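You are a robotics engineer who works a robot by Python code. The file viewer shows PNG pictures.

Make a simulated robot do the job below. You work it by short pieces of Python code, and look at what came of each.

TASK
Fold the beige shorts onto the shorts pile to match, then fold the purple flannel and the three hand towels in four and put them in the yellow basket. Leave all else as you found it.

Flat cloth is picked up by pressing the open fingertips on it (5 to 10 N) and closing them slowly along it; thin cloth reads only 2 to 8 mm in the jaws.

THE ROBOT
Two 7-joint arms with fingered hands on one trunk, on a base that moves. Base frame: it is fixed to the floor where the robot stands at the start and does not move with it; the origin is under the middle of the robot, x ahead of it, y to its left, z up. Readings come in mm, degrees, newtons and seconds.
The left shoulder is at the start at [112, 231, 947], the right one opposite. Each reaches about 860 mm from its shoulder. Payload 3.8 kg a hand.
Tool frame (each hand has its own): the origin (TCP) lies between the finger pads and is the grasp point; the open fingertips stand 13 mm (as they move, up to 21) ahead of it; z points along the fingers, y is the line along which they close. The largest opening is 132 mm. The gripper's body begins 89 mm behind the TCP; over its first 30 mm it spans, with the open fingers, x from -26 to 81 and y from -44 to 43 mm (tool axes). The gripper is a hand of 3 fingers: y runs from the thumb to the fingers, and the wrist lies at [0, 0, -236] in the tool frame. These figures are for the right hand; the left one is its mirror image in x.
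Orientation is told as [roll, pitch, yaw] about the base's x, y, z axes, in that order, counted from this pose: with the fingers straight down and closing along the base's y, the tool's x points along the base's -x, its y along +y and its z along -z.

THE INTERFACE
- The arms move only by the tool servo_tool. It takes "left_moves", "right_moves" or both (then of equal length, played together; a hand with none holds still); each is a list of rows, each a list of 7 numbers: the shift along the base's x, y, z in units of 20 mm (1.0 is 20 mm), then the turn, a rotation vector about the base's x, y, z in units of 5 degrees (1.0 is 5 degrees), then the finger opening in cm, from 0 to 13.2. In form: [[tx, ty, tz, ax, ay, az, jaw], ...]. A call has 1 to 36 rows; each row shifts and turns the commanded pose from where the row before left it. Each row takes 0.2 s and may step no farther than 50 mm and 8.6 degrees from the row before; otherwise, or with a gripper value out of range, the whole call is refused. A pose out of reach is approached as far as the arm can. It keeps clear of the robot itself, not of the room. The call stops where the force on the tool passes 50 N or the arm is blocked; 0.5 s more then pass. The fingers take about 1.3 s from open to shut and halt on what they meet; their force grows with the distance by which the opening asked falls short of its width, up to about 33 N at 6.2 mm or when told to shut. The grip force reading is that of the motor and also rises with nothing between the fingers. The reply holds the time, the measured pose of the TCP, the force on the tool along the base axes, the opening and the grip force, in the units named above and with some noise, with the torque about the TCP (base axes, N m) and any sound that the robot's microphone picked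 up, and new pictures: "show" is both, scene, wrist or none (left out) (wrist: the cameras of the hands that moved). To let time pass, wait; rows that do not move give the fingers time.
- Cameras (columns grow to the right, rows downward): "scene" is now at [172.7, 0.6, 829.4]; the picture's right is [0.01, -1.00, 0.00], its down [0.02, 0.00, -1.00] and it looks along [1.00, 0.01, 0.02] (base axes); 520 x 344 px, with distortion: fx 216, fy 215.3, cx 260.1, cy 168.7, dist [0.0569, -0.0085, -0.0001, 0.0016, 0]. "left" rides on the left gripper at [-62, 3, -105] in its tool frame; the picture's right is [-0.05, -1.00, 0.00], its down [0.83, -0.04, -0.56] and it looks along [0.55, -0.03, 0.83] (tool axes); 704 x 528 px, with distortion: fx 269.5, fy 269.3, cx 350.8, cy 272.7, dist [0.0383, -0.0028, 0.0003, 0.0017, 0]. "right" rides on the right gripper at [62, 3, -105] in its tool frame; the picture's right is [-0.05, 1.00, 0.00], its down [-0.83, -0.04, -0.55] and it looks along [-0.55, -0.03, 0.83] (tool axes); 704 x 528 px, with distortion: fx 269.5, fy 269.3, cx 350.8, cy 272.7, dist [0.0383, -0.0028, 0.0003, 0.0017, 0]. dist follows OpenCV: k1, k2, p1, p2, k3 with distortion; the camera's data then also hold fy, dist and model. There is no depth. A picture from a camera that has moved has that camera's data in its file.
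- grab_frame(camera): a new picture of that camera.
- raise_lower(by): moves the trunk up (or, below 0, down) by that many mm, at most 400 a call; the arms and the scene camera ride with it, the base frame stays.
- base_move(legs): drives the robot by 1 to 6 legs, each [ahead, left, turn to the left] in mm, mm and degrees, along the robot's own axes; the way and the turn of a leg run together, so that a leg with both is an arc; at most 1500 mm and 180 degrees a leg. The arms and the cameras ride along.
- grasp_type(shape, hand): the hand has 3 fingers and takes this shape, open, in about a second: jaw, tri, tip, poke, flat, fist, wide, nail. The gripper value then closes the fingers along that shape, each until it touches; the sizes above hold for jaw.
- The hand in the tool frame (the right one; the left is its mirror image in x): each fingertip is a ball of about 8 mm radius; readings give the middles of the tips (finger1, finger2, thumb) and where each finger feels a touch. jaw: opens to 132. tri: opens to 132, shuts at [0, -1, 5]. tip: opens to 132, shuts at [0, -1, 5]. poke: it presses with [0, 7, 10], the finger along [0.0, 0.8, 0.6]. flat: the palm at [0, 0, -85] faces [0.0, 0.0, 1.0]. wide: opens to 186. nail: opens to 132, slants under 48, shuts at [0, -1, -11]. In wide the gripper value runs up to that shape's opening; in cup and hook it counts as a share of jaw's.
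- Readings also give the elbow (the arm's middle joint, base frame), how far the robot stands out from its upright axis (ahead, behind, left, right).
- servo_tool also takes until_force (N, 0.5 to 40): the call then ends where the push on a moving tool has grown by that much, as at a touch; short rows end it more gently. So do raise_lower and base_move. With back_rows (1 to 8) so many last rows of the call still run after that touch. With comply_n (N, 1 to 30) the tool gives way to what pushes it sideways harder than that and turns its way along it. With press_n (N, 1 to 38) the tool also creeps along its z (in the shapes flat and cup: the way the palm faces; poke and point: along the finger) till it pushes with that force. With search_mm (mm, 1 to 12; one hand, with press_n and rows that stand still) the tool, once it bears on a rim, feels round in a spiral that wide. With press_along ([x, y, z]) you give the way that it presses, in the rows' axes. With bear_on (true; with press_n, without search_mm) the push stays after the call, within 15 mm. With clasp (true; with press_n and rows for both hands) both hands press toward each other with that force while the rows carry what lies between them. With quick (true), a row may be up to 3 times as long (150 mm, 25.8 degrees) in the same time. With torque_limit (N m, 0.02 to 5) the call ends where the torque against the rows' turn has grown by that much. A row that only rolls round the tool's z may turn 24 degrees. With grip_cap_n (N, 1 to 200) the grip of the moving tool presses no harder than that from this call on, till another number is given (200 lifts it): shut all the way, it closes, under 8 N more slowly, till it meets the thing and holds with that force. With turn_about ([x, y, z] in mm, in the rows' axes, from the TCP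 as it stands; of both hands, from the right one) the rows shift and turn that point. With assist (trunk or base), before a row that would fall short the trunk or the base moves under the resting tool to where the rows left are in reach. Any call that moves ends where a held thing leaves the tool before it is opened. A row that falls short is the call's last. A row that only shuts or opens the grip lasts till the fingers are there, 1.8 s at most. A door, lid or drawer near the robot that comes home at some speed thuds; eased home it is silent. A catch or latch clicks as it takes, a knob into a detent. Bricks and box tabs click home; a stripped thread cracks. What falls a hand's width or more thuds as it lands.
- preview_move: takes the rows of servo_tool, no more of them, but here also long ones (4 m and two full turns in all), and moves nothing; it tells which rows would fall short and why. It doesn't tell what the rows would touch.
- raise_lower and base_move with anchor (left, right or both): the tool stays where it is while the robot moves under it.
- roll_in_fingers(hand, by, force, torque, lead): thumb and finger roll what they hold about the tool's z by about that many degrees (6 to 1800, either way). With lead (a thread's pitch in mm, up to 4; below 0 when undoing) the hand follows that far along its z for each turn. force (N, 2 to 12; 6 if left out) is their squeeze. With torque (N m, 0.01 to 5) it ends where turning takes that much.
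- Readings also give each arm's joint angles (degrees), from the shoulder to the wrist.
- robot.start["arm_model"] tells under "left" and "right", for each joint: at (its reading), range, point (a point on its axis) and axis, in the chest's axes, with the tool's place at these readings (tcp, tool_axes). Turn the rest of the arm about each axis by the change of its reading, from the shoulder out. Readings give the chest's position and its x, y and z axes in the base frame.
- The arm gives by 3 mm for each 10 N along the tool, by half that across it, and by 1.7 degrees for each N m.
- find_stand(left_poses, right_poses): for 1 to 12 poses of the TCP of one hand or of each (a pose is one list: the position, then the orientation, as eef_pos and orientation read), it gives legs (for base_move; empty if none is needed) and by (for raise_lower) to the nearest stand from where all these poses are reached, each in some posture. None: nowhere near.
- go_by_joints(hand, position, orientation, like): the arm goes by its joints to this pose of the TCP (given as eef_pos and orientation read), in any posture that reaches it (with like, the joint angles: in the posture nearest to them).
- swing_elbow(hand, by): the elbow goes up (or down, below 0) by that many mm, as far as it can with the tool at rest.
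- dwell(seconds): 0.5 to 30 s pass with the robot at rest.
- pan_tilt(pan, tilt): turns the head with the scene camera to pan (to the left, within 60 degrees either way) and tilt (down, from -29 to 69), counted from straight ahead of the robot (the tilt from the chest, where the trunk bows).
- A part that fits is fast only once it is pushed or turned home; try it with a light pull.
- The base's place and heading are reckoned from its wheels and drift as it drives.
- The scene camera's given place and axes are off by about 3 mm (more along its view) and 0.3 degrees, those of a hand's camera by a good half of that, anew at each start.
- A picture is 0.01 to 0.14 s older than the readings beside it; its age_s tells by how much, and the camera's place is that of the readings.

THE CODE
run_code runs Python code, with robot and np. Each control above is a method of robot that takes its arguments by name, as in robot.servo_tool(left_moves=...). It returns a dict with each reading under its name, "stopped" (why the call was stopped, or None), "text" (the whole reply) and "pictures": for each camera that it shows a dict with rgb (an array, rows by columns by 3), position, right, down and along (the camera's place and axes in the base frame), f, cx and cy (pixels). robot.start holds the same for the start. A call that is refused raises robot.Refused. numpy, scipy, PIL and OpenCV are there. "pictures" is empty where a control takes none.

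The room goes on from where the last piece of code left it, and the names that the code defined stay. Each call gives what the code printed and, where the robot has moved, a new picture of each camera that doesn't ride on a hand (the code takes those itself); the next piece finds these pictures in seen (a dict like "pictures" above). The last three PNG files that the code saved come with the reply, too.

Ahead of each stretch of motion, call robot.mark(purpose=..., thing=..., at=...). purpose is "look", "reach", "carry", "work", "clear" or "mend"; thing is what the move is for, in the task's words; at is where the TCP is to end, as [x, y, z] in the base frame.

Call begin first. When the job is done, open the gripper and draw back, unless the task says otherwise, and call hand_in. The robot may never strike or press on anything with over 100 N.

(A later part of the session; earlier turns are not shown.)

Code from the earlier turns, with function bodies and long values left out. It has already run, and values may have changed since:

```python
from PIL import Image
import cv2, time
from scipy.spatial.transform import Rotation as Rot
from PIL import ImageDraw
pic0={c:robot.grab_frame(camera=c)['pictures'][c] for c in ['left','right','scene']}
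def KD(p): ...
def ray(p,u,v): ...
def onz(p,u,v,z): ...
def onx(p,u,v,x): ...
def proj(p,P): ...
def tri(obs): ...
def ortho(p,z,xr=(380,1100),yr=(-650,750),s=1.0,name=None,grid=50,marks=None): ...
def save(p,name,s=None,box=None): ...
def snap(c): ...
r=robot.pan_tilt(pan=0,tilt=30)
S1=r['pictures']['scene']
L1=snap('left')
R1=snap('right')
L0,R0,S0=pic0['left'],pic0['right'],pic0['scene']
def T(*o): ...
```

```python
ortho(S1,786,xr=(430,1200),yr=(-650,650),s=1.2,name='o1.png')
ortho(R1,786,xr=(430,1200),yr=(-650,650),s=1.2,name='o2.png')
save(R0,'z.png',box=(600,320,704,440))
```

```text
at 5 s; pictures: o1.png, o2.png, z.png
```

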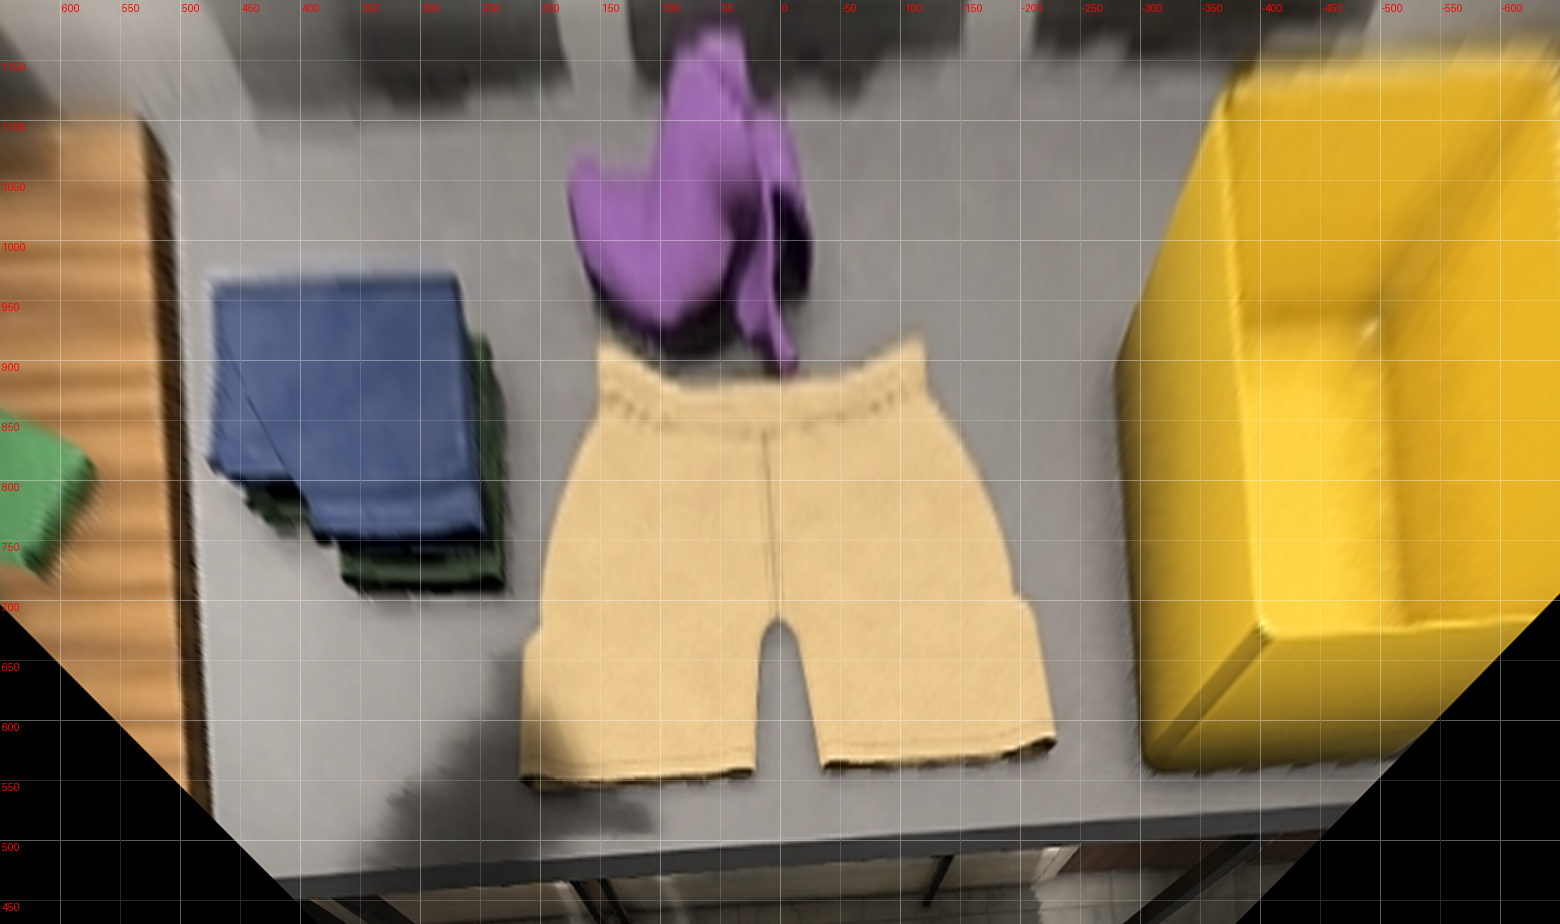

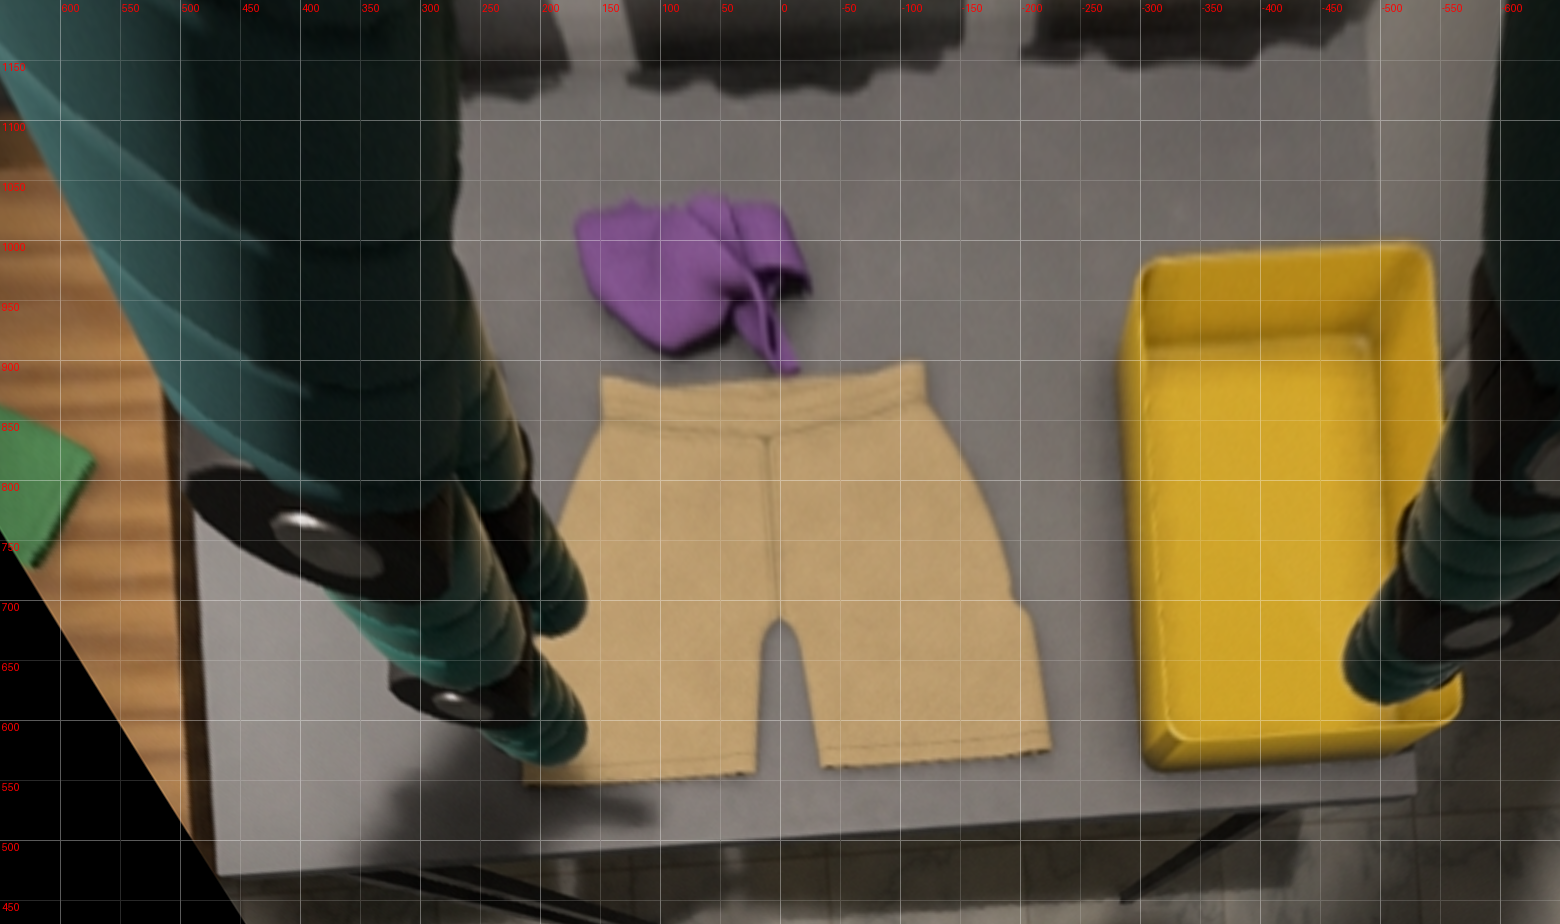

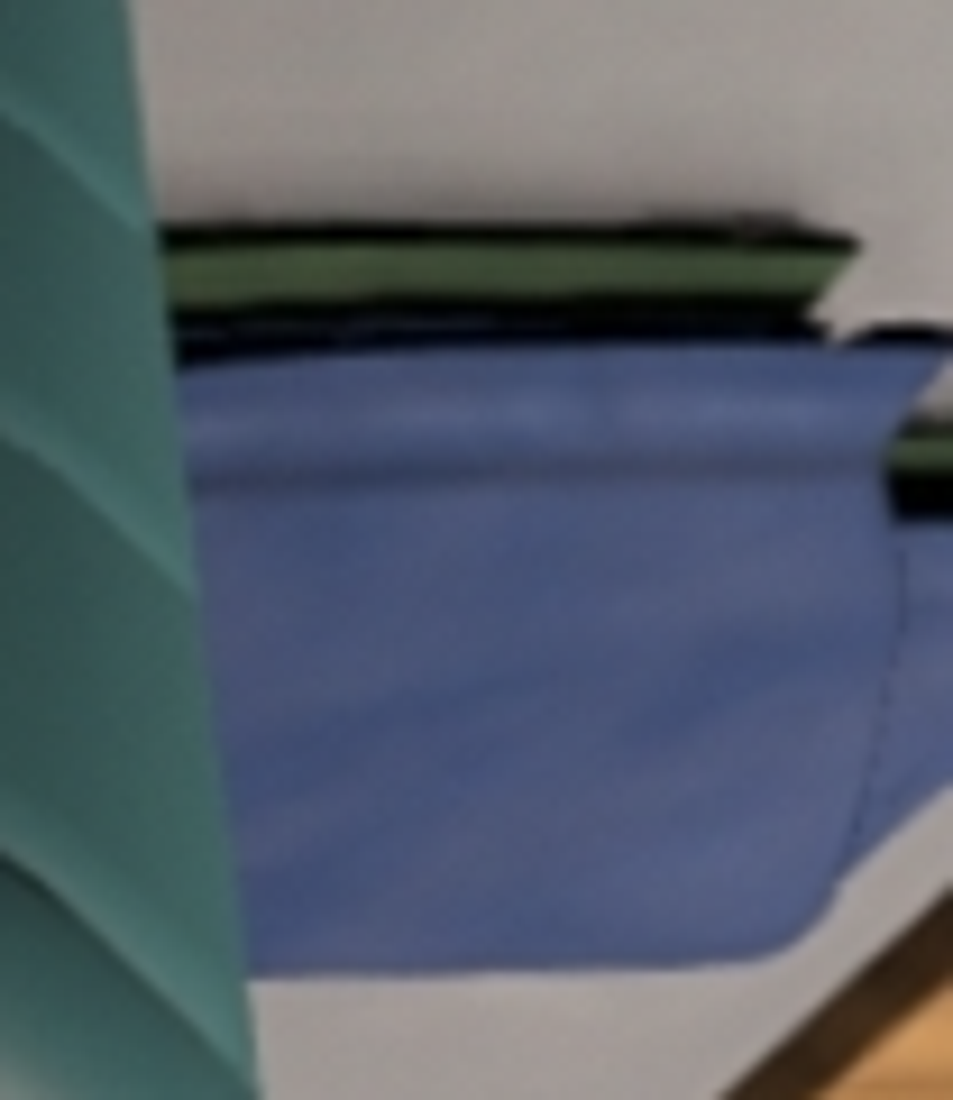

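```python
from scipy.optimize import least_squares
AM=robot.start['arm_model']
R_DOWN=np.array([[-1,0,0],[0,1,0],[0,0,-1.]]).T
def rpy2R(o): return Rot.from_euler('xyz',o,degrees=True).as_matrix()@R_DOWN
def R2rpy(R): return Rot.from_matrix(R@R_DOWN.T).as_euler('xyz',degrees=True)
def rodr(a,t):
    K=np.array([[0,-a[2],a[1]],[a[2],0,-a[0]],[-a[1],a[0],0]]);return np.eye(3)+np.sin(t)*K+(1-np.cos(t))*K@K
def fk_chest(h,q):
    m=AM[h];R=np.eye(3);t=np.zeros(3);pts=[];axs=[]
    for i in range(7):
        a=np.array(m['axis'][i]);a=a/np.linalg.norm(a);p=np.array(m['point'][i])
        pts.append(R@p+t);axs.append(R@a)
        Ri=rodr(a,np.radians(q[i]-m['at'][i]));ti=p-Ri@p
        t=R@ti+t;R=R@Ri
    return R@np.array(m['tcp'])+t,R@np.array(m['tool_axes']).T,np.array(pts),np.array(axs)
def fk(h,q,ch):
    cp,cR=ch;p,R,pts,axs=fk_chest(h,q);return cR@p+cp,cR@R,pts@cR.T+cp,axs@cR.T
def chest(r): return np.array(r['chest position']),np.array(r['chest axes']).T
for h in ['left','right']:
    p,R,pts,_=fk(h,r[h+'_joint angles'],chest(r));print(p,R2rpy(R),r[h+'_eef_pos']);print(pts)
    print(np.linalg.norm(pts[3]-pts[1]),np.linalg.norm(pts[5]-pts[3]))
# body extents from left camera picture
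for nm,u,v,y in [('Lfoot toe',553,293,90),('Rfoot toe',614,296,-90),('Lknee',565,345,90),('Lthigh',570,385,90),('chest L',598,452,60),('head',705,512,0)]:
    o,d=ray(L1,u/1.5,v/1.5);print(nm,o+d*(y-o[1])/d[1],onz(L1,u/1.5,v/1.5,0),onz(L1,u/1.5,v/1.5,780))
save(L1,'l.png',box=(330,180,530,440));save(L0,'l0.png',box=(330,180,530,440))
print(robot.find_stand(left_poses=[[870,-95,795,0,0,0],[860,130,800,0,0,0]],right_poses=[[595,-200,795,0,0,0],[570,190,800,0,0,0]]))
print(robot.find_stand(right_poses=[[870,-95,795,0,0,0],[860,130,800,0,0,0]],left_poses=[[595,-200,795,0,0,0],[570,190,800,0,0,0]]))
print(robot.find_stand(left_poses=[[1075,100,1160,0,0,90]],right_poses=[[1090,-90,1160,0,0,90]]))
print(robot.find_stand(left_poses=[[1075,100,1160,0,-45,90]],right_poses=[[1090,-90,1160,0,-45,90]]))
```

```text
[ 480.2  210.8 1275.2] [-0.1  0.1 -0.1] [479.3, 210.0, 1275.7]
[[   8.5  174.5 1174.5]
 [  29.6  234.  1202.4]
 [  97.2  282.5 1251.7]
 [ 267.9  370.2 1374.2]
 [ 345.7  335.2 1425.8]
 [ 480.6  211.1 1511.6]
 [ 480.5  211.  1456.5]]
323.8336287083619 299.0385754416898
[ 417.1 -138.3 1225. ] [-0.   0.1  0.1] [416.7, -139.2, 1225.8]
[[   8.5 -173.3 1174.5]
 [  31.3 -234.  1198.2]
 [ 107.2 -283.3 1232.1]
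 [ 294.7 -373.8 1324. ]
 [ 350.  -308.4 1375.1]
 [ 417.5 -138.2 1461.4]
 [ 417.3 -138.3 1406.3]]
323.69524910273236 299.08966447015285
Lfoot toe [ 75.3  90.  -89.2] [103.6  97.5   0. ] [350.9 163.  780. ]
Rfoot toe [134.4 -90.   97.6] [ 103.5 -113.1    0. ] [350.9  71.4 780. ]
Lknee [105.4  90.  423.4] [-87.5  35.4  -0. ] [267.8 136.  780. ]
Lthigh [ 85.   90.  591.8] [-257.5   -2.6    0. ] [193.9 119.5 780. ]
chest L [ 81.   60.  819.6] [-591.9 -164.3    0. ] [ 48.5  49.2 780. ]
head [ 209.6    0.  1071.1] [-939.7 -739.7    0. ] [-102.7 -201.   780. ]
{'stopped': None, 'text': 'legs: [[375.0, 75.0, 0.0], [0.0, 0.0, -30.0]]\nby: 0.0', 'legs': [[375.0, 75.0, 0.0], [0.0, 0.0, -30.0]], 'by': 0.0, 'pictures': {}}
{'stopped': None, 'text': 'legs: [[375.0, -150.0, 0.0], [0.0, 0.0, 30.0]]\nby: -100.0', 'legs': [[375.0, -150.0, 0.0], [0.0, 0.0, 30.0]], 'by': -100.0, 'pictures': {}}
{'stopped': None, 'text': 'legs: None\nby: None', 'legs': None, 'by': None, 'pictures': {}}
{'stopped': None, 'text': 'legs: [[900.0, -675.0, 0.0], [0.0, 0.0, 60.0]]\nby: -100.0', 'legs': [[900.0, -675.0, 0.0], [0.0, 0.0, 60.0]], 'by': -100.0, 'pictures': {}}
at 5 s; pictures: scene, l.png, l0.png
```

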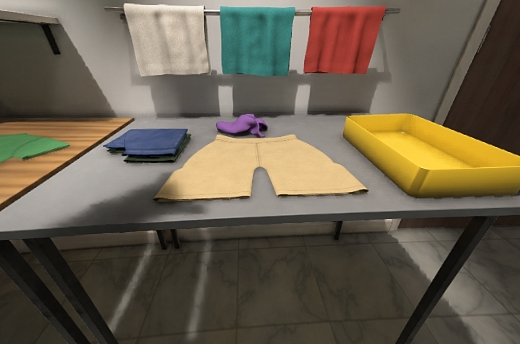

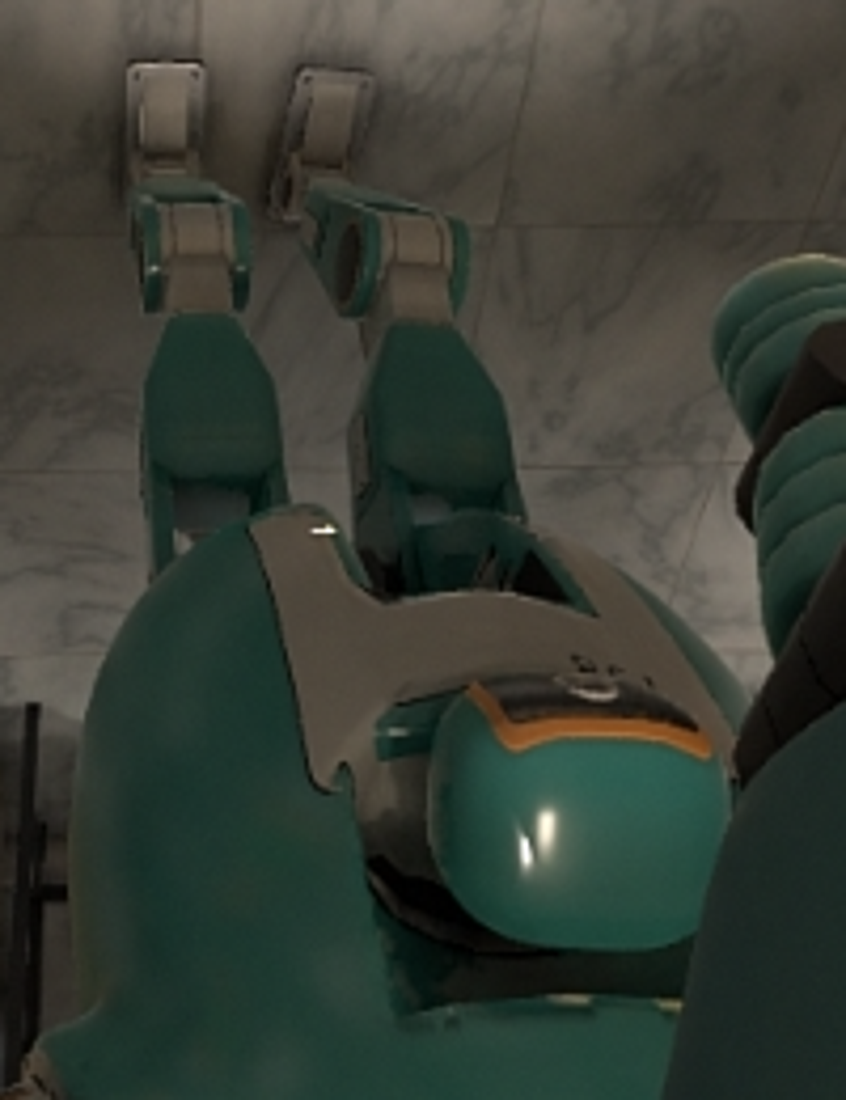

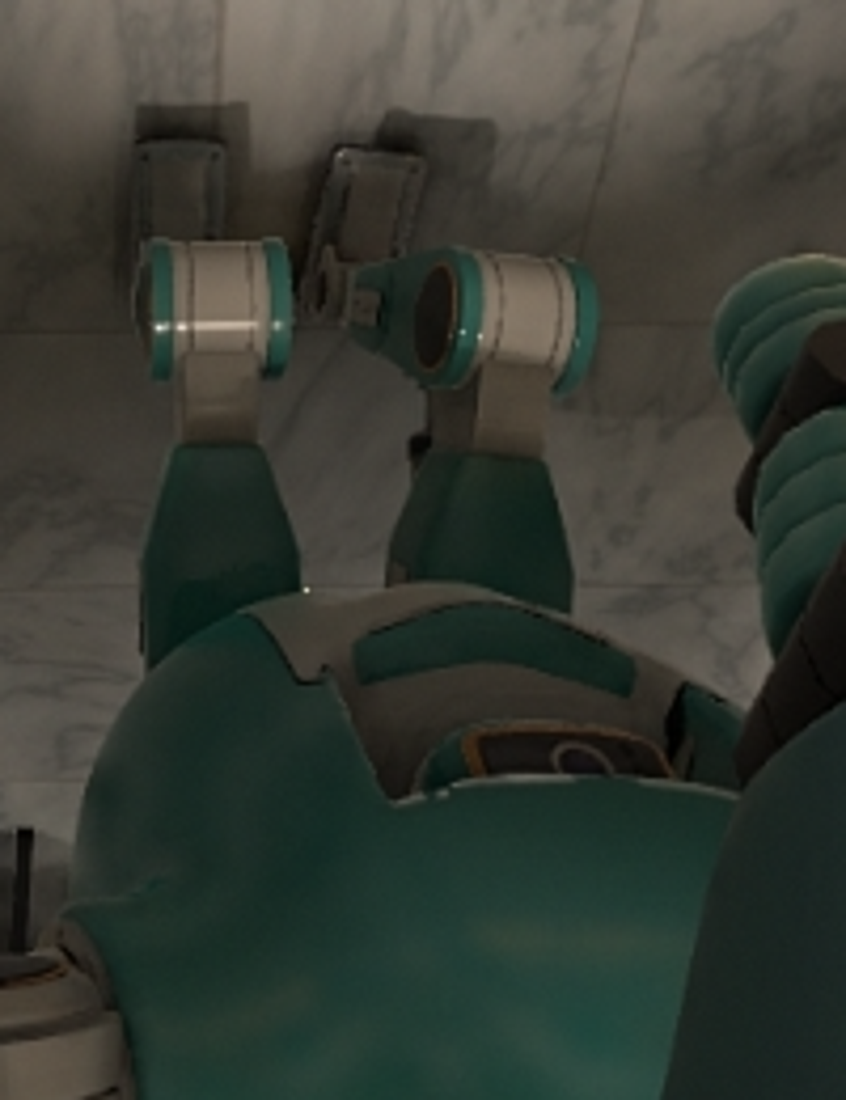

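```python
st=r
def pose(h,s=None):
    s=s or st
    return np.array(s[h+'_eef_pos'],float),rpy2R(s[h+'_orientation'])
def longrow(a,b,jaw): 
    return list((b[0]-a[0])/20)+list(np.degrees(Rot.from_matrix(b[1]@a[1].T).as_rotvec())/5)+[jaw]
def Rz(d): return Rot.from_euler('z',d,degrees=True).as_matrix()
def ori(yaw,tilt=0,tdir=0):
    # fingers lean by tilt toward heading tdir
    ax=np.array([np.sin(np.radians(tdir)),-np.cos(np.radians(tdir)),0])
    return rodr(ax,np.radians(tilt))@Rz(yaw)@R_DOWN
print(ori(0,30,0)[:,2]*100)
def emul(base,P,R):
    Rb=Rz(-base[2]);cur=st['robot x, y, heading'];Rc=Rz(cur[2])
    return Rc@Rb@(np.array(P,float)-[base[0],base[1],0])+[cur[0],cur[1],0],Rc@Rb@R
def prev(base,Ls=None,Rs=None):
    kw={}
    for h,W in (('left',Ls),('right',Rs)):
        if W is None: continue
        a=pose(h);rows=[]
        for P,R in W:
            b=emul(base,P,R) if base is not None else (np.array(P,float),R)
            rows.append([float(x) for x in longrow(a,b,4)]);a=b
        kw[h+'_moves']=rows
    return robot.preview_move(**kw)
t0=time.time()
o=prev((300,0,-15),Ls=[([880,-105,900],ori(0,20,-20)),([880,-105,795],ori(0,20,-20)),([872,20,900],ori(0,20,-20)),([865,135,810],ori(0,20,-20))],
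  Rs=[([595,-205,900],ori(0)),([595,-205,795],ori(0)),([580,0,950],ori(0)),([567,195,810],ori(0))])
print(o,time.time()-t0)
```

```text
[ 50.    0.  -86.6]
{'stopped': None, 'text': 'every row is in reach\nleft fingertips at the last pose, as now bent (base frame): [[507.0, 356.0, 802.0], [485.0, 350.0, 794.0], [531.0, 210.0, 816.0]]\nright fingertips at the last pose, as now bent (base frame): [[178.0, 330.0, 805.0], [201.0, 337.0, 805.0], [228.0, 190.0, 806.0]]', 'every row is in reach': '', 'left fingertips at the last pose, as now bent (base frame)': [[507.0, 356.0, 802.0], [485.0, 350.0, 794.0], [531.0, 210.0, 816.0]], 'right fingertips at the last pose, as now bent (base frame)': [[178.0, 330.0, 805.0], [201.0, 337.0, 805.0], [228.0, 190.0, 806.0]], 'pictures': {}} 0.4525463581085205
at 5 s; pictures: scene
```

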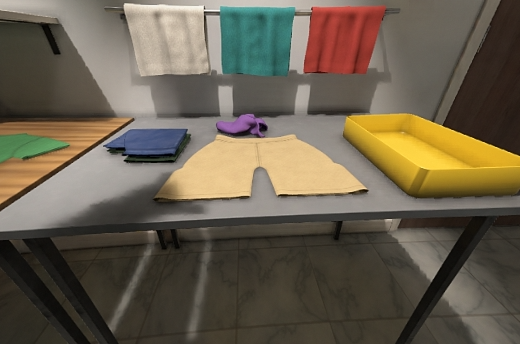

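```python
def pv(base,Ls=None,Rs=None):
    o=prev(base,Ls,Rs);return ' | '.join(l for l in o['text'].split('\n') if 'fingertips at' not in l)
for x in [600,650,700,750,800]:
    print(x,pv(None,Ls=[([x,230,900],ori(0)),([x,230,795],ori(0))]))
for x in [300,250,200,150,100]:
    print(x,pv(None,Ls=[([400,0,900],ori(0)),([400,0,795],ori(0)),([x,0,795],ori(0))]))
print(pv(None,Ls=[([450,50,900],ori(0)),([450,0,795],ori(0))],Rs=[([450,-50,900],ori(0)),([450,0,795],ori(0))]))
print(pv(None,Rs=[([400,0,900],ori(0)),([400,0,795],ori(0)),([300,200,795],ori(0)),([200,260,795],ori(0))]))
```

```text
600 every row is in reach
650 left hand would fall short: row 2 (row 2: the arm is stretched; short by 70.0 mm and 0.0 degrees; the last pose is in reach with the trunk moved by -100.0 mm; with assist the robot looks for a place from which the rows are in reach)
700 left hand would fall short: row 1, 2 (row 1: the arm is stretched; short by 90.0 mm and 0.0 degrees; the last pose is in reach with the trunk moved by -100.0 mm; with assist the robot looks for a place from which the rows are in reach)
750 left hand would fall short: row 1, 2 (row 1: the arm is stretched; short by 172.0 mm and 0.0 degrees; no clear posture reaches the last pose from here; it does with the base 100.0 mm ahead and 0.0 to the left and the trunk moved by -150.0; with assist the robot looks for a place from which the rows are in reach)
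800 left hand would fall short: row 1, 2 (row 1: the arm is stretched; short by 245.0 mm and 0.0 degrees; no clear posture reaches the last pose from here; it does with the base 200.0 mm ahead and 0.0 to the left and the trunk moved by -150.0; with assist the robot looks for a place from which the rows are in reach)
300 every row is in reach
250 every row is in reach
200 left hand would fall short: row 3 (row 3: the arm would meet the robot's body; short by 25.0 mm and 0.0 degrees; the last pose is in reach with the trunk moved by -200.0 mm; with assist the robot looks for a place from which the rows are in reach)
150 left hand would fall short: row 3 (row 3: the arm would meet the robot's body; short by 75.0 mm and 0.0 degrees; no clear posture reaches the last pose from here; it does with the base -71.0 mm ahead and 71.0 to the left; it does with the tool turned by [-30.0, 0.0, 0.0] degrees about the base axes; with assist the robot looks for a place from which the rows are in reach)
100 left hand would fall short: row 3 (row 3: the arm would meet the robot's body; short by 125.0 mm and 0.0 degrees; no clear posture reaches the last pose from here; it does with the base -100.0 mm ahead and 0.0 to the left and the trunk moved by -300.0; it does with the tool turned by [-21.0, 21.0, 0.0] degrees about the base axes; with assist the robot looks for a place from which the rows are in reach)
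left hand would fall short: row 2 (row 2: the arm would meet the other arm; short by 91.0 mm and 0.0 degrees; another posture of the arm reaches the last pose; with assist the robot looks for a place from which the rows are in reach) | right hand would fall short: row 2 (row 2: the arm would meet the other arm; short by 86.0 mm and 0.0 degrees; another posture of the arm reaches the last pose; with assist the robot looks for a place from which the rows are in reach)
every row is in reach
at 5 s; pictures: scene
```

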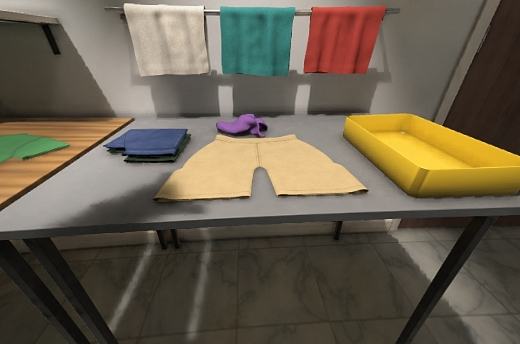

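```python
from scipy.interpolate import PchipInterpolator
from scipy.spatial.transform import Slerp
JAW={'left':13.2,'right':13.2}
def ang(Ra,Rb): return np.degrees(np.linalg.norm(Rot.from_matrix(Rb@Ra.T).as_rotvec()))
def plan(L=None,R=None,v=35,w=7,ease=True,start=None,minrows=1):
    W={h:x for h,x in (('left',L),('right',R)) if x is not None}
    n=len(next(iter(W.values())));full={}
    for h,x in W.items():
        assert len(x)==n
        p,Rm=(start[h] if start else pose(h));j=JAW[h];f=[(p,Rm,j)]
        for wp in x:
            wp=list(wp)+[None]*(3-len(wp))
            p=np.array(wp[0],float) if wp[0] is not None else p
            Rm=wp[1] if wp[1] is not None else Rm
            j=wp[2] if wp[2] is not None else j
            f.append((p,Rm,j))
        full[h]=f
    d=[max(max(np.linalg.norm(f[i+1][0]-f[i][0])/v,ang(f[i][1],f[i+1][1])/w,abs(f[i+1][2]-f[i][2])/2.0,0.05) for f in full.values()) for i in range(n)]
    s=np.r_[0,np.cumsum(d)];N=max(int(np.ceil(s[-1]))+(2 if ease and s[-1]>2 else 0),minrows)
    while True:
        sp=np.ones(N)
        if ease and N>=5: sp[0]=sp[-1]=0.35;sp[1]=sp[-2]=0.75
        t=np.r_[0,np.cumsum(sp)]/sp.sum()*s[-1];t[-1]=s[-1];t=np.clip(t,0,s[-1])
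        out={};ok=True
        for h,f in full.items():
            P=PchipInterpolator(s,np.array([x[0] for x in f]))(t)
            Rs=Slerp(s,Rot.from_matrix([x[1] for x in f]))(t).as_matrix()
            J=np.interp(t,s,[x[2] for x in f])
            rows=[[float(x) for x in longrow((P[i],Rs[i]),(P[i+1],Rs[i+1]),J[i+1])] for i in range(N)]
            a=np.array(rows)
            if np.linalg.norm(a[:,:3],axis=1).max()*20>49 or np.linalg.norm(a[:,3:6],axis=1).max()*5>8.5: ok=False
            out[h+'_moves']=rows
        if ok: return out
        N+=1
def short(o): return ' | '.join(l for l in o['text'].split('\n') if 'fingertips at' not in l)
def rep(r,hands=('left','right')):
    print('t',r['t'],'stopped:',r['stopped'])
    for h in hands:
        print(' ',h,r[h+'_eef_pos'],r[h+'_orientation'],'F',r[h+'_wrist_force'],'open',r[h+'_opening'],'grip',r[h+'_grip_force'],'q',np.round(r[h+'_joint angles']).astype(int).tolist())
    known=('t:','left_','right_','trunk','robot x','stands','chest','head')
    for l in r['text'].split('\n'):
        if not l.startswith(known) or 'touch' in l: print('  >',l)
def servo(quiet=False,**kw):
    global st
    st=robot.servo_tool(**kw)
    for h in ('left','right'):
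        if h+'_moves' in kw: JAW[h]=kw[h+'_moves'][-1][6]
    if not quiet or st['stopped']: rep(st,[h for h in ('left','right') if h+'_moves' in kw])
    return st
def check(mv):
    N=len(next(iter(mv.values())))
    if N>36:
        k=int(np.ceil(N/36));m2={}
        for key,rows in mv.items():
            o=[]
            for i in range(0,N,k):
                a=np.array(rows[i:i+k]);Rr=Rot.identity()
                for x in a: Rr=Rot.from_rotvec(np.radians(x[3:6]*5))*Rr
                o.append([float(x) for x in list(a[:,:3].sum(0))+list(np.degrees(Rr.as_rotvec())/5)+[a[-1,6]]])
            m2[key]=o
        mv=m2
    return short(robot.preview_move(**mv))
def go(L=None,R=None,v=35,w=7,ease=True,force=False,minrows=1,**kw):
    mv=plan(L,R,v,w,ease,minrows=minrows);c=check(mv)
    if 'every row is in reach' not in c:
        print('PREVIEW:',c)
        if not force: raise RuntimeError('not in reach')
    N=len(next(iter(mv.values())))
    for i in range(0,N,36):
        r=servo(quiet=i+36<N,**{k:x[i:i+36] for k,x in mv.items()},**kw)
        if r['stopped']: break
    return r
TH=3.7
eu=np.array([np.cos(np.radians(TH)),np.sin(np.radians(TH)),0]);ev=np.array([-eu[1],eu[0],0])
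def SH(u,v,z): return np.array([685,0,z])+u*eu+v*ev
def foldwps(u,v0,v1,h,O0,O1):
    out=[(SH(u,v0,900),O0),(SH(u,v0,793),O0)]
    sl=Slerp([0,1],Rot.from_matrix([O0,O1]))
    for f in (0.25,0.5,0.75,1):
        a=np.pi*f;out.append((SH(u,(v0+v1)/2+(v0-v1)/2*np.cos(a),800+h*np.sin(a)),sl(f).as_matrix()))
    return out
for base in [(300,0,4),(320,0,4),(320,0,15),(320,-40,15),(340,-40,15),(320,30,4)]:
    print('Rfar',base,pv(base,Ls=foldwps(-100,-205,195,150,ori(TH),ori(TH)),Rs=foldwps(168,-120,115,100,ori(TH),ori(TH,15,20)))[:330])
for base in [(320,0,-15),(330,-30,-15),(330,0,-20),(330,-60,-10)]:
    print('Lfar',base,pv(base,Rs=foldwps(-100,-205,195,150,ori(TH),ori(TH)),Ls=foldwps(168,-120,115,100,ori(TH),ori(TH)))[:330])
```

```text
Rfar (300, 0, 4) every row is in reach
Rfar (320, 0, 4) every row is in reach
Rfar (320, 0, 15) every row is in reach
Rfar (320, -40, 15) every row is in reach
Rfar (340, -40, 15) every row is in reach
Rfar (320, 30, 4) every row is in reach
Lfar (320, 0, -15) right hand would fall short: row 4, 5, 6 (row 4: the arm would meet the robot's body; short by 60.0 mm and 0.0 degrees; another posture of the arm reaches the last pose; with assist the robot looks for a place from which the rows are in reach)
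Lfar (330, -30, -15) right hand would fall short: row 4, 5, 6 (row 4: the arm would meet the robot's body; short by 96.0 mm and 0.0 degrees; the last pose is in reach with the trunk moved by -50.0 mm; with assist the robot looks for a place from which the rows are in reach)
Lfar (330, 0, -20) right hand would fall short: row 4, 5, 6 (row 4: the arm would meet the robot's body; short by 76.0 mm and 0.0 degrees; another posture of the arm reaches the last pose; with assist the robot looks for a place from which the rows are in reach)
Lfar (330, -60, -10) right hand would fall short: row 4, 5, 6 (row 4: the arm would meet the robot's body; short by 114.0 mm and 0.0 degrees; the last pose is in reach with the trunk moved by -50.0 mm; with assist the robot looks for a place from which the rows are in reach)
at 5 s; pictures: scene
```

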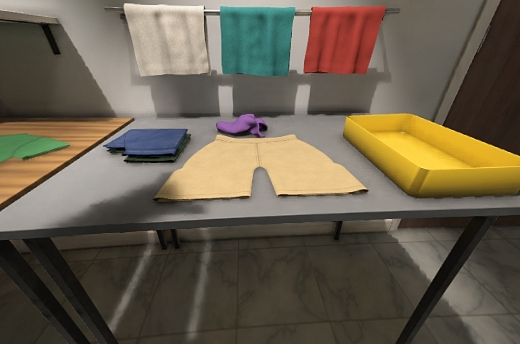

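```python
robot.mark(purpose='reach',thing='beige shorts',at=[780,245,1275])
st=robot.base_move(legs=[[315,-10,3.7]]);print(st['text'])
st=robot.pan_tilt(pan=0,tilt=50)
S2=st['pictures']['scene'];L2=snap('left');R2=snap('right')
ortho(S2,784,xr=(450,1200),yr=(-600,600),s=1.25,name='o1.png')
ortho(L2,784,xr=(450,1200),yr=(-600,600),s=1.25,name='o2.png')
ortho(R2,784,xr=(450,1200),yr=(-600,600),s=1.25,name='o3.png')
```

```text
t: 7.7
left_eef_pos: [778.9, 239.2, 1277.3]
left_orientation: [-0.1, 0.1, 3.7]
left_wrist_force: [-0.4, -0.1, 0.3]
left_torque: [0.01, 0.0, -0.03]
left_opening: 132.0
left_grip_force: 0.1
left_shape: jaw
left_fingertips: [[-11.6, 73.9, 4.3], [11.8, 73.6, 5.2], [0.6, -74.3, 3.8]]
left_joint angles: [125.6, 58.6, -77.0, 68.0, -65.1, 115.2, -47.5]
left_elbow: [556.3, 382.4, 1374.9]
right_eef_pos: [738.1, -114.7, 1227.3]
right_orientation: [-0.1, 0.0, 3.8]
right_wrist_force: [0.0, 0.0, 0.6]
right_torque: [0.02, -0.03, 0.01]
right_opening: 132.0
right_grip_force: 0.0
right_shape: jaw
right_fingertips: [[11.8, 73.6, 5.4], [-12.1, 73.2, 4.7], [0.3, -75.2, 4.1]]
right_joint angles: [112.4, 55.9, -56.8, 91.0, 113.4, -115.3, -21.6]
right_elbow: [633.9, -357.2, 1325.0]
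trunk travel left (down, up): [-475.0, 7.0]
robot x, y, heading: [318.8, -3.4, 3.9]
stands out: [566.0, 280.0, 438.0, 448.0]
chest position: [302.6, -3.3, 1177.6]
chest axes: [[0.986, 0.0647, -0.1539], [-0.0654, 0.9979, 0.0001], [0.1536, 0.01, 0.9881]]
head pan, tilt: [0.0, 30.0]
at 9 s; pictures: scene, o1.png, o2.png, o3.png
```

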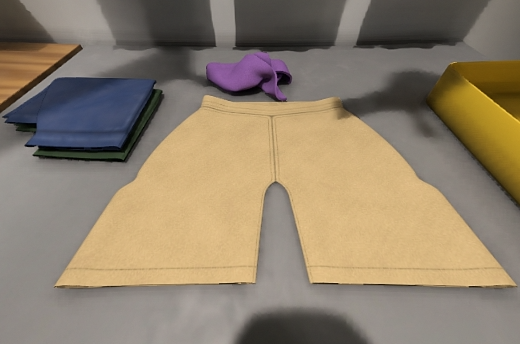

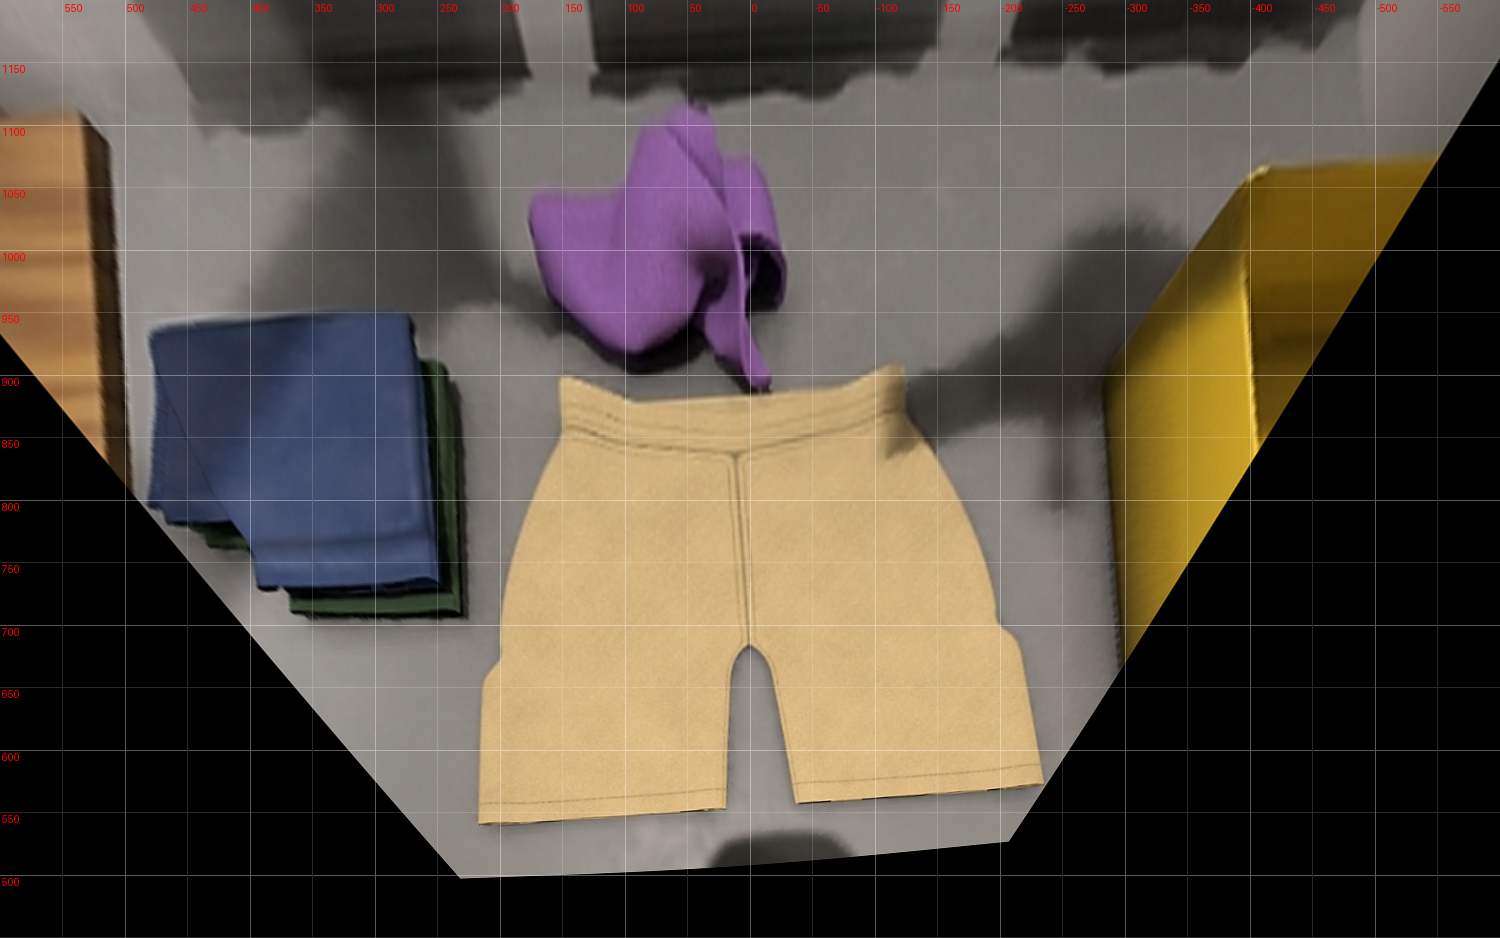

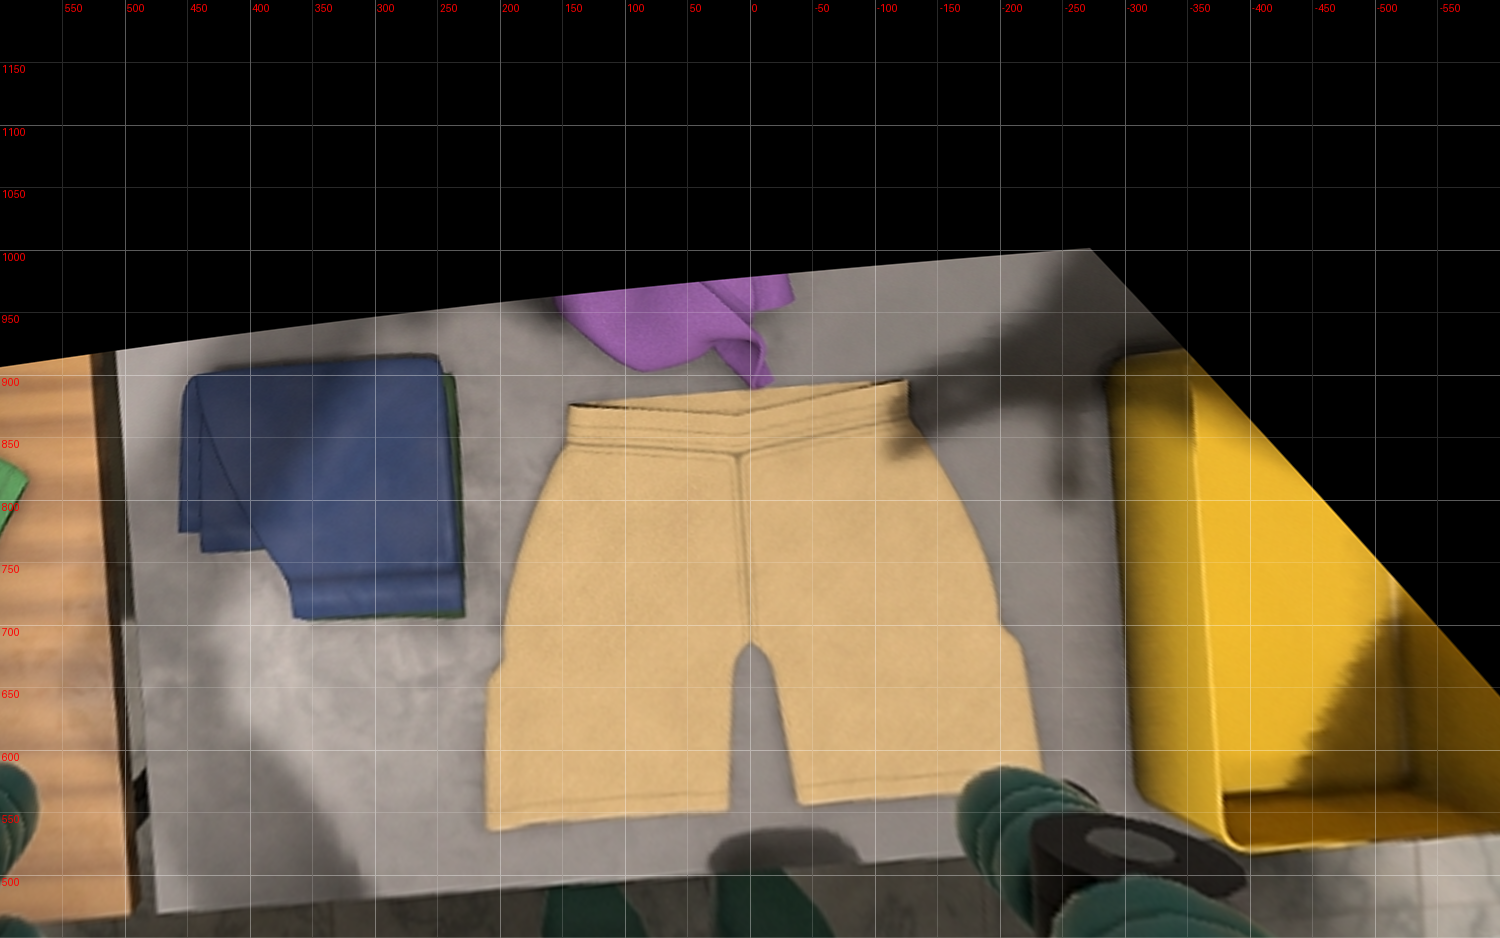

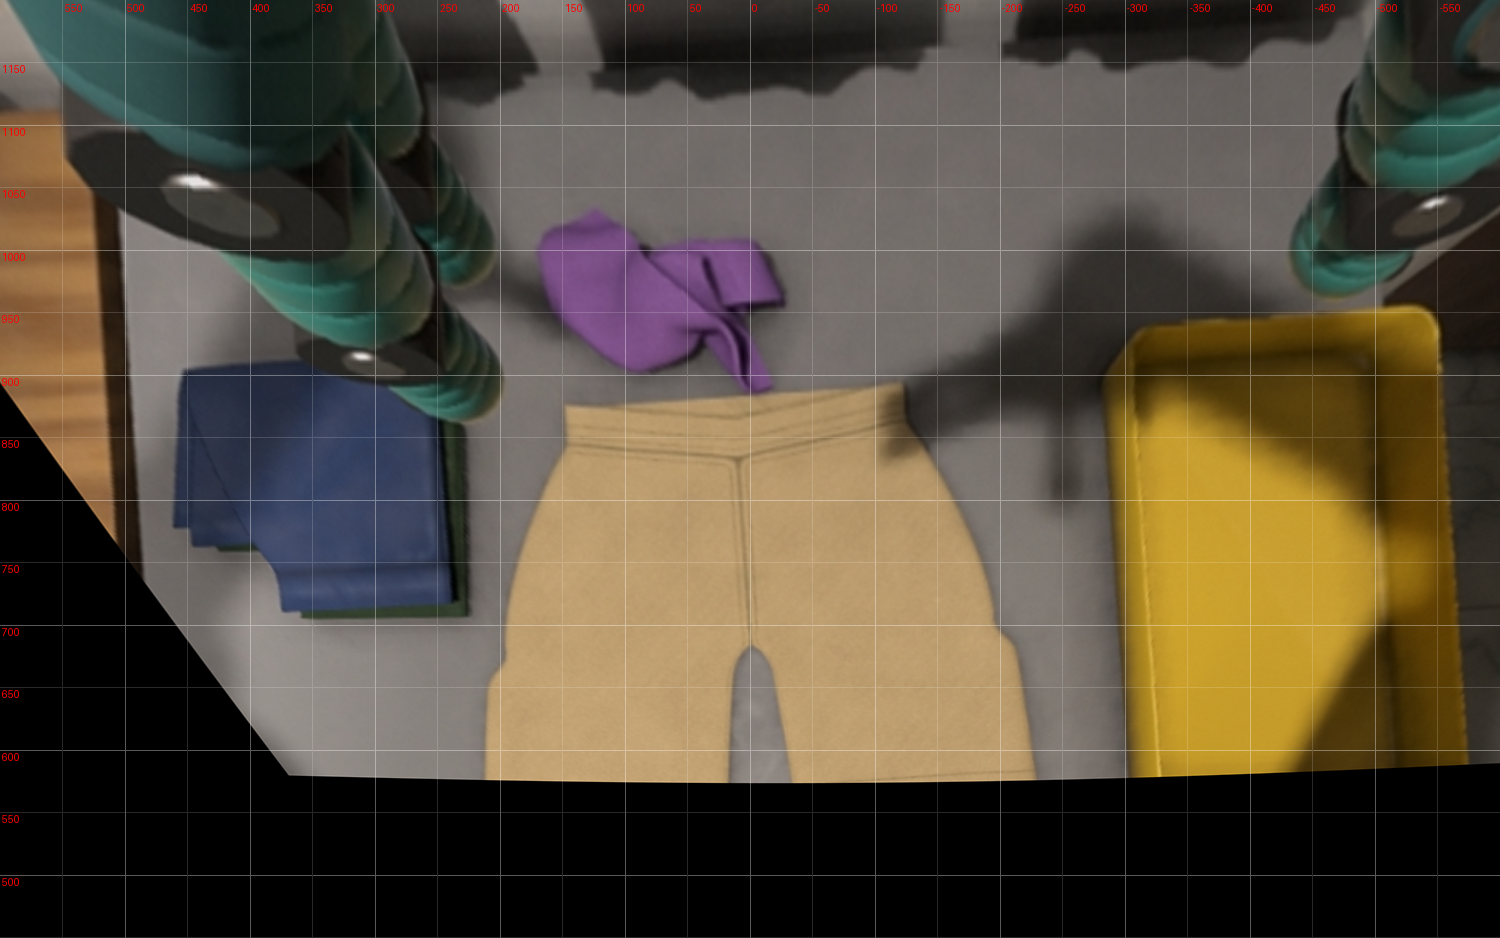

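```python
ZT=782
gL=np.array([600,-210,0.]);gR=np.array([866,-110,0.])
up=lambda p,z: np.array([p[0],p[1],z],float)
O=ori(TH)
robot.mark(purpose='reach',thing='beige shorts',at=[866,-110,835])
Lw=[([680,120,1000],O,9),([610,-130,890],O,5.5),(up(gL,835),O,4.6)]
Rw=[([810,-115,1080],O,9),([860,-112,915],O,5.5),(up(gR,835),O,4.6)]
print(check(plan(Lw,Rw)))
r=go(Lw,Rw,v=40)
print(r['left_fingertips'],r['right_fingertips'])
save(snap('left'),'l.png',1.5);save(snap('right'),'r.png',1.5)
```

```text
every row is in reach
t 13.4 stopped: None
  left [599.9, -210.4, 835.5] [0.0, 0.2, 3.7] F [0.1, 0.4, 0.3] open 45.1 grip 0.0 q [108, -9, -95, 72, -83, 67, 11]
  right [866.1, -109.1, 833.2] [-0.1, 0.0, 3.8] F [0.4, -0.2, 0.3] open 44.5 grip 0.1 q [86, 41, -86, 73, 90, -73, -40]
  > left joints allow a turn about the tool's z of: [180.0, -190.0]
  > right joints allow a turn about the tool's z of: [210.0, -130.0]
[[-11.8, 29.9, 5.1], [12.4, 30.8, 4.8], [0.1, -31.3, 4.2]] [[11.6, 29.6, 5.4], [-12.2, 29.5, 4.4], [-0.3, -30.7, 3.4]]
at 13 s; pictures: scene, l.png, r.png
```

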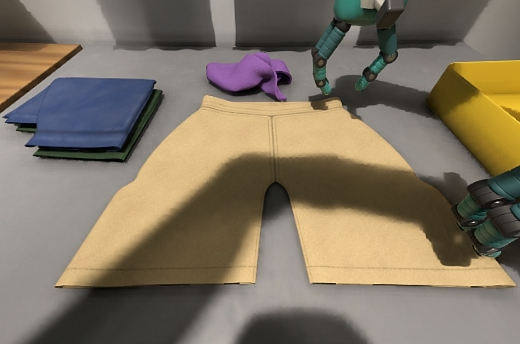

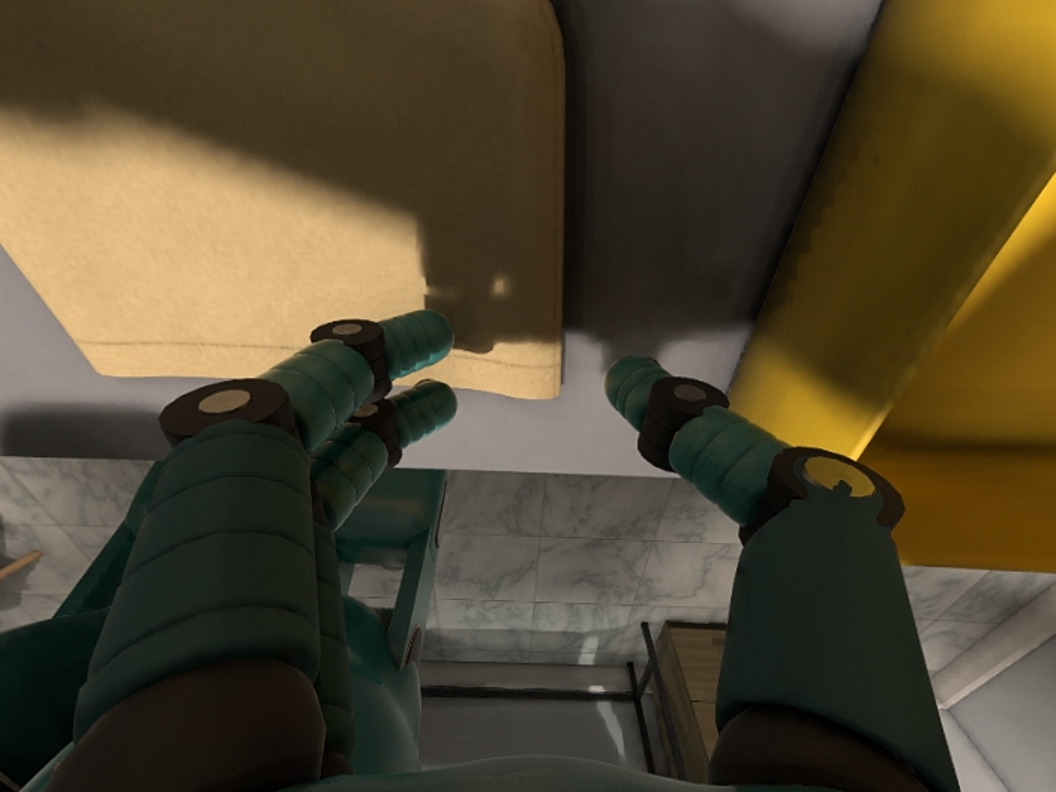

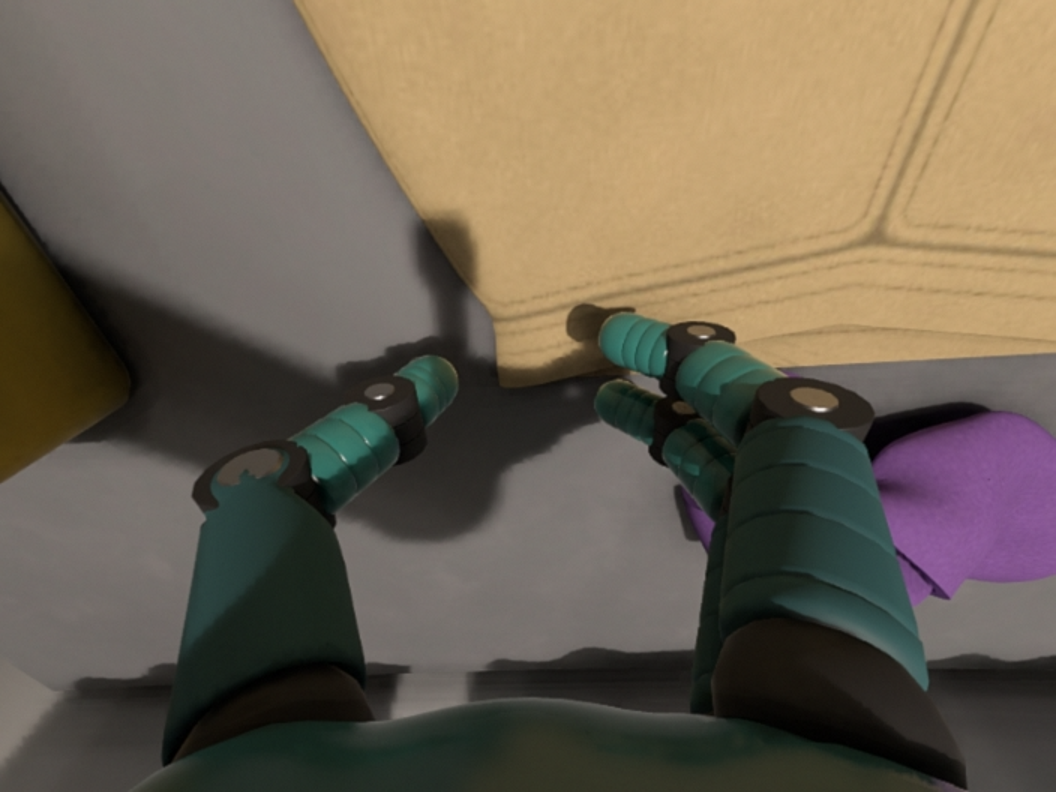

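```python
def tips(h,s=None):
    s=s or st;p,Rm=pose(h,s);return np.array(s[h+'_fingertips'])@Rm.T+p
def land(h,z,name,s=3,half=110,p=None):
    p=p or snap(h);t=tips(h);c=t.mean(0)
    ortho(p,z,xr=(int(c[0]-half),int(c[0]+half)),yr=(int(c[1]-half*1.3),int(c[1]+half*1.3)),s=s,name=name,grid=20,marks=list(t));return p
a=land('left',790,'l.png');b=land('right',790,'r.png')
```

```text
at 13 s; pictures: l.png, r.png
```

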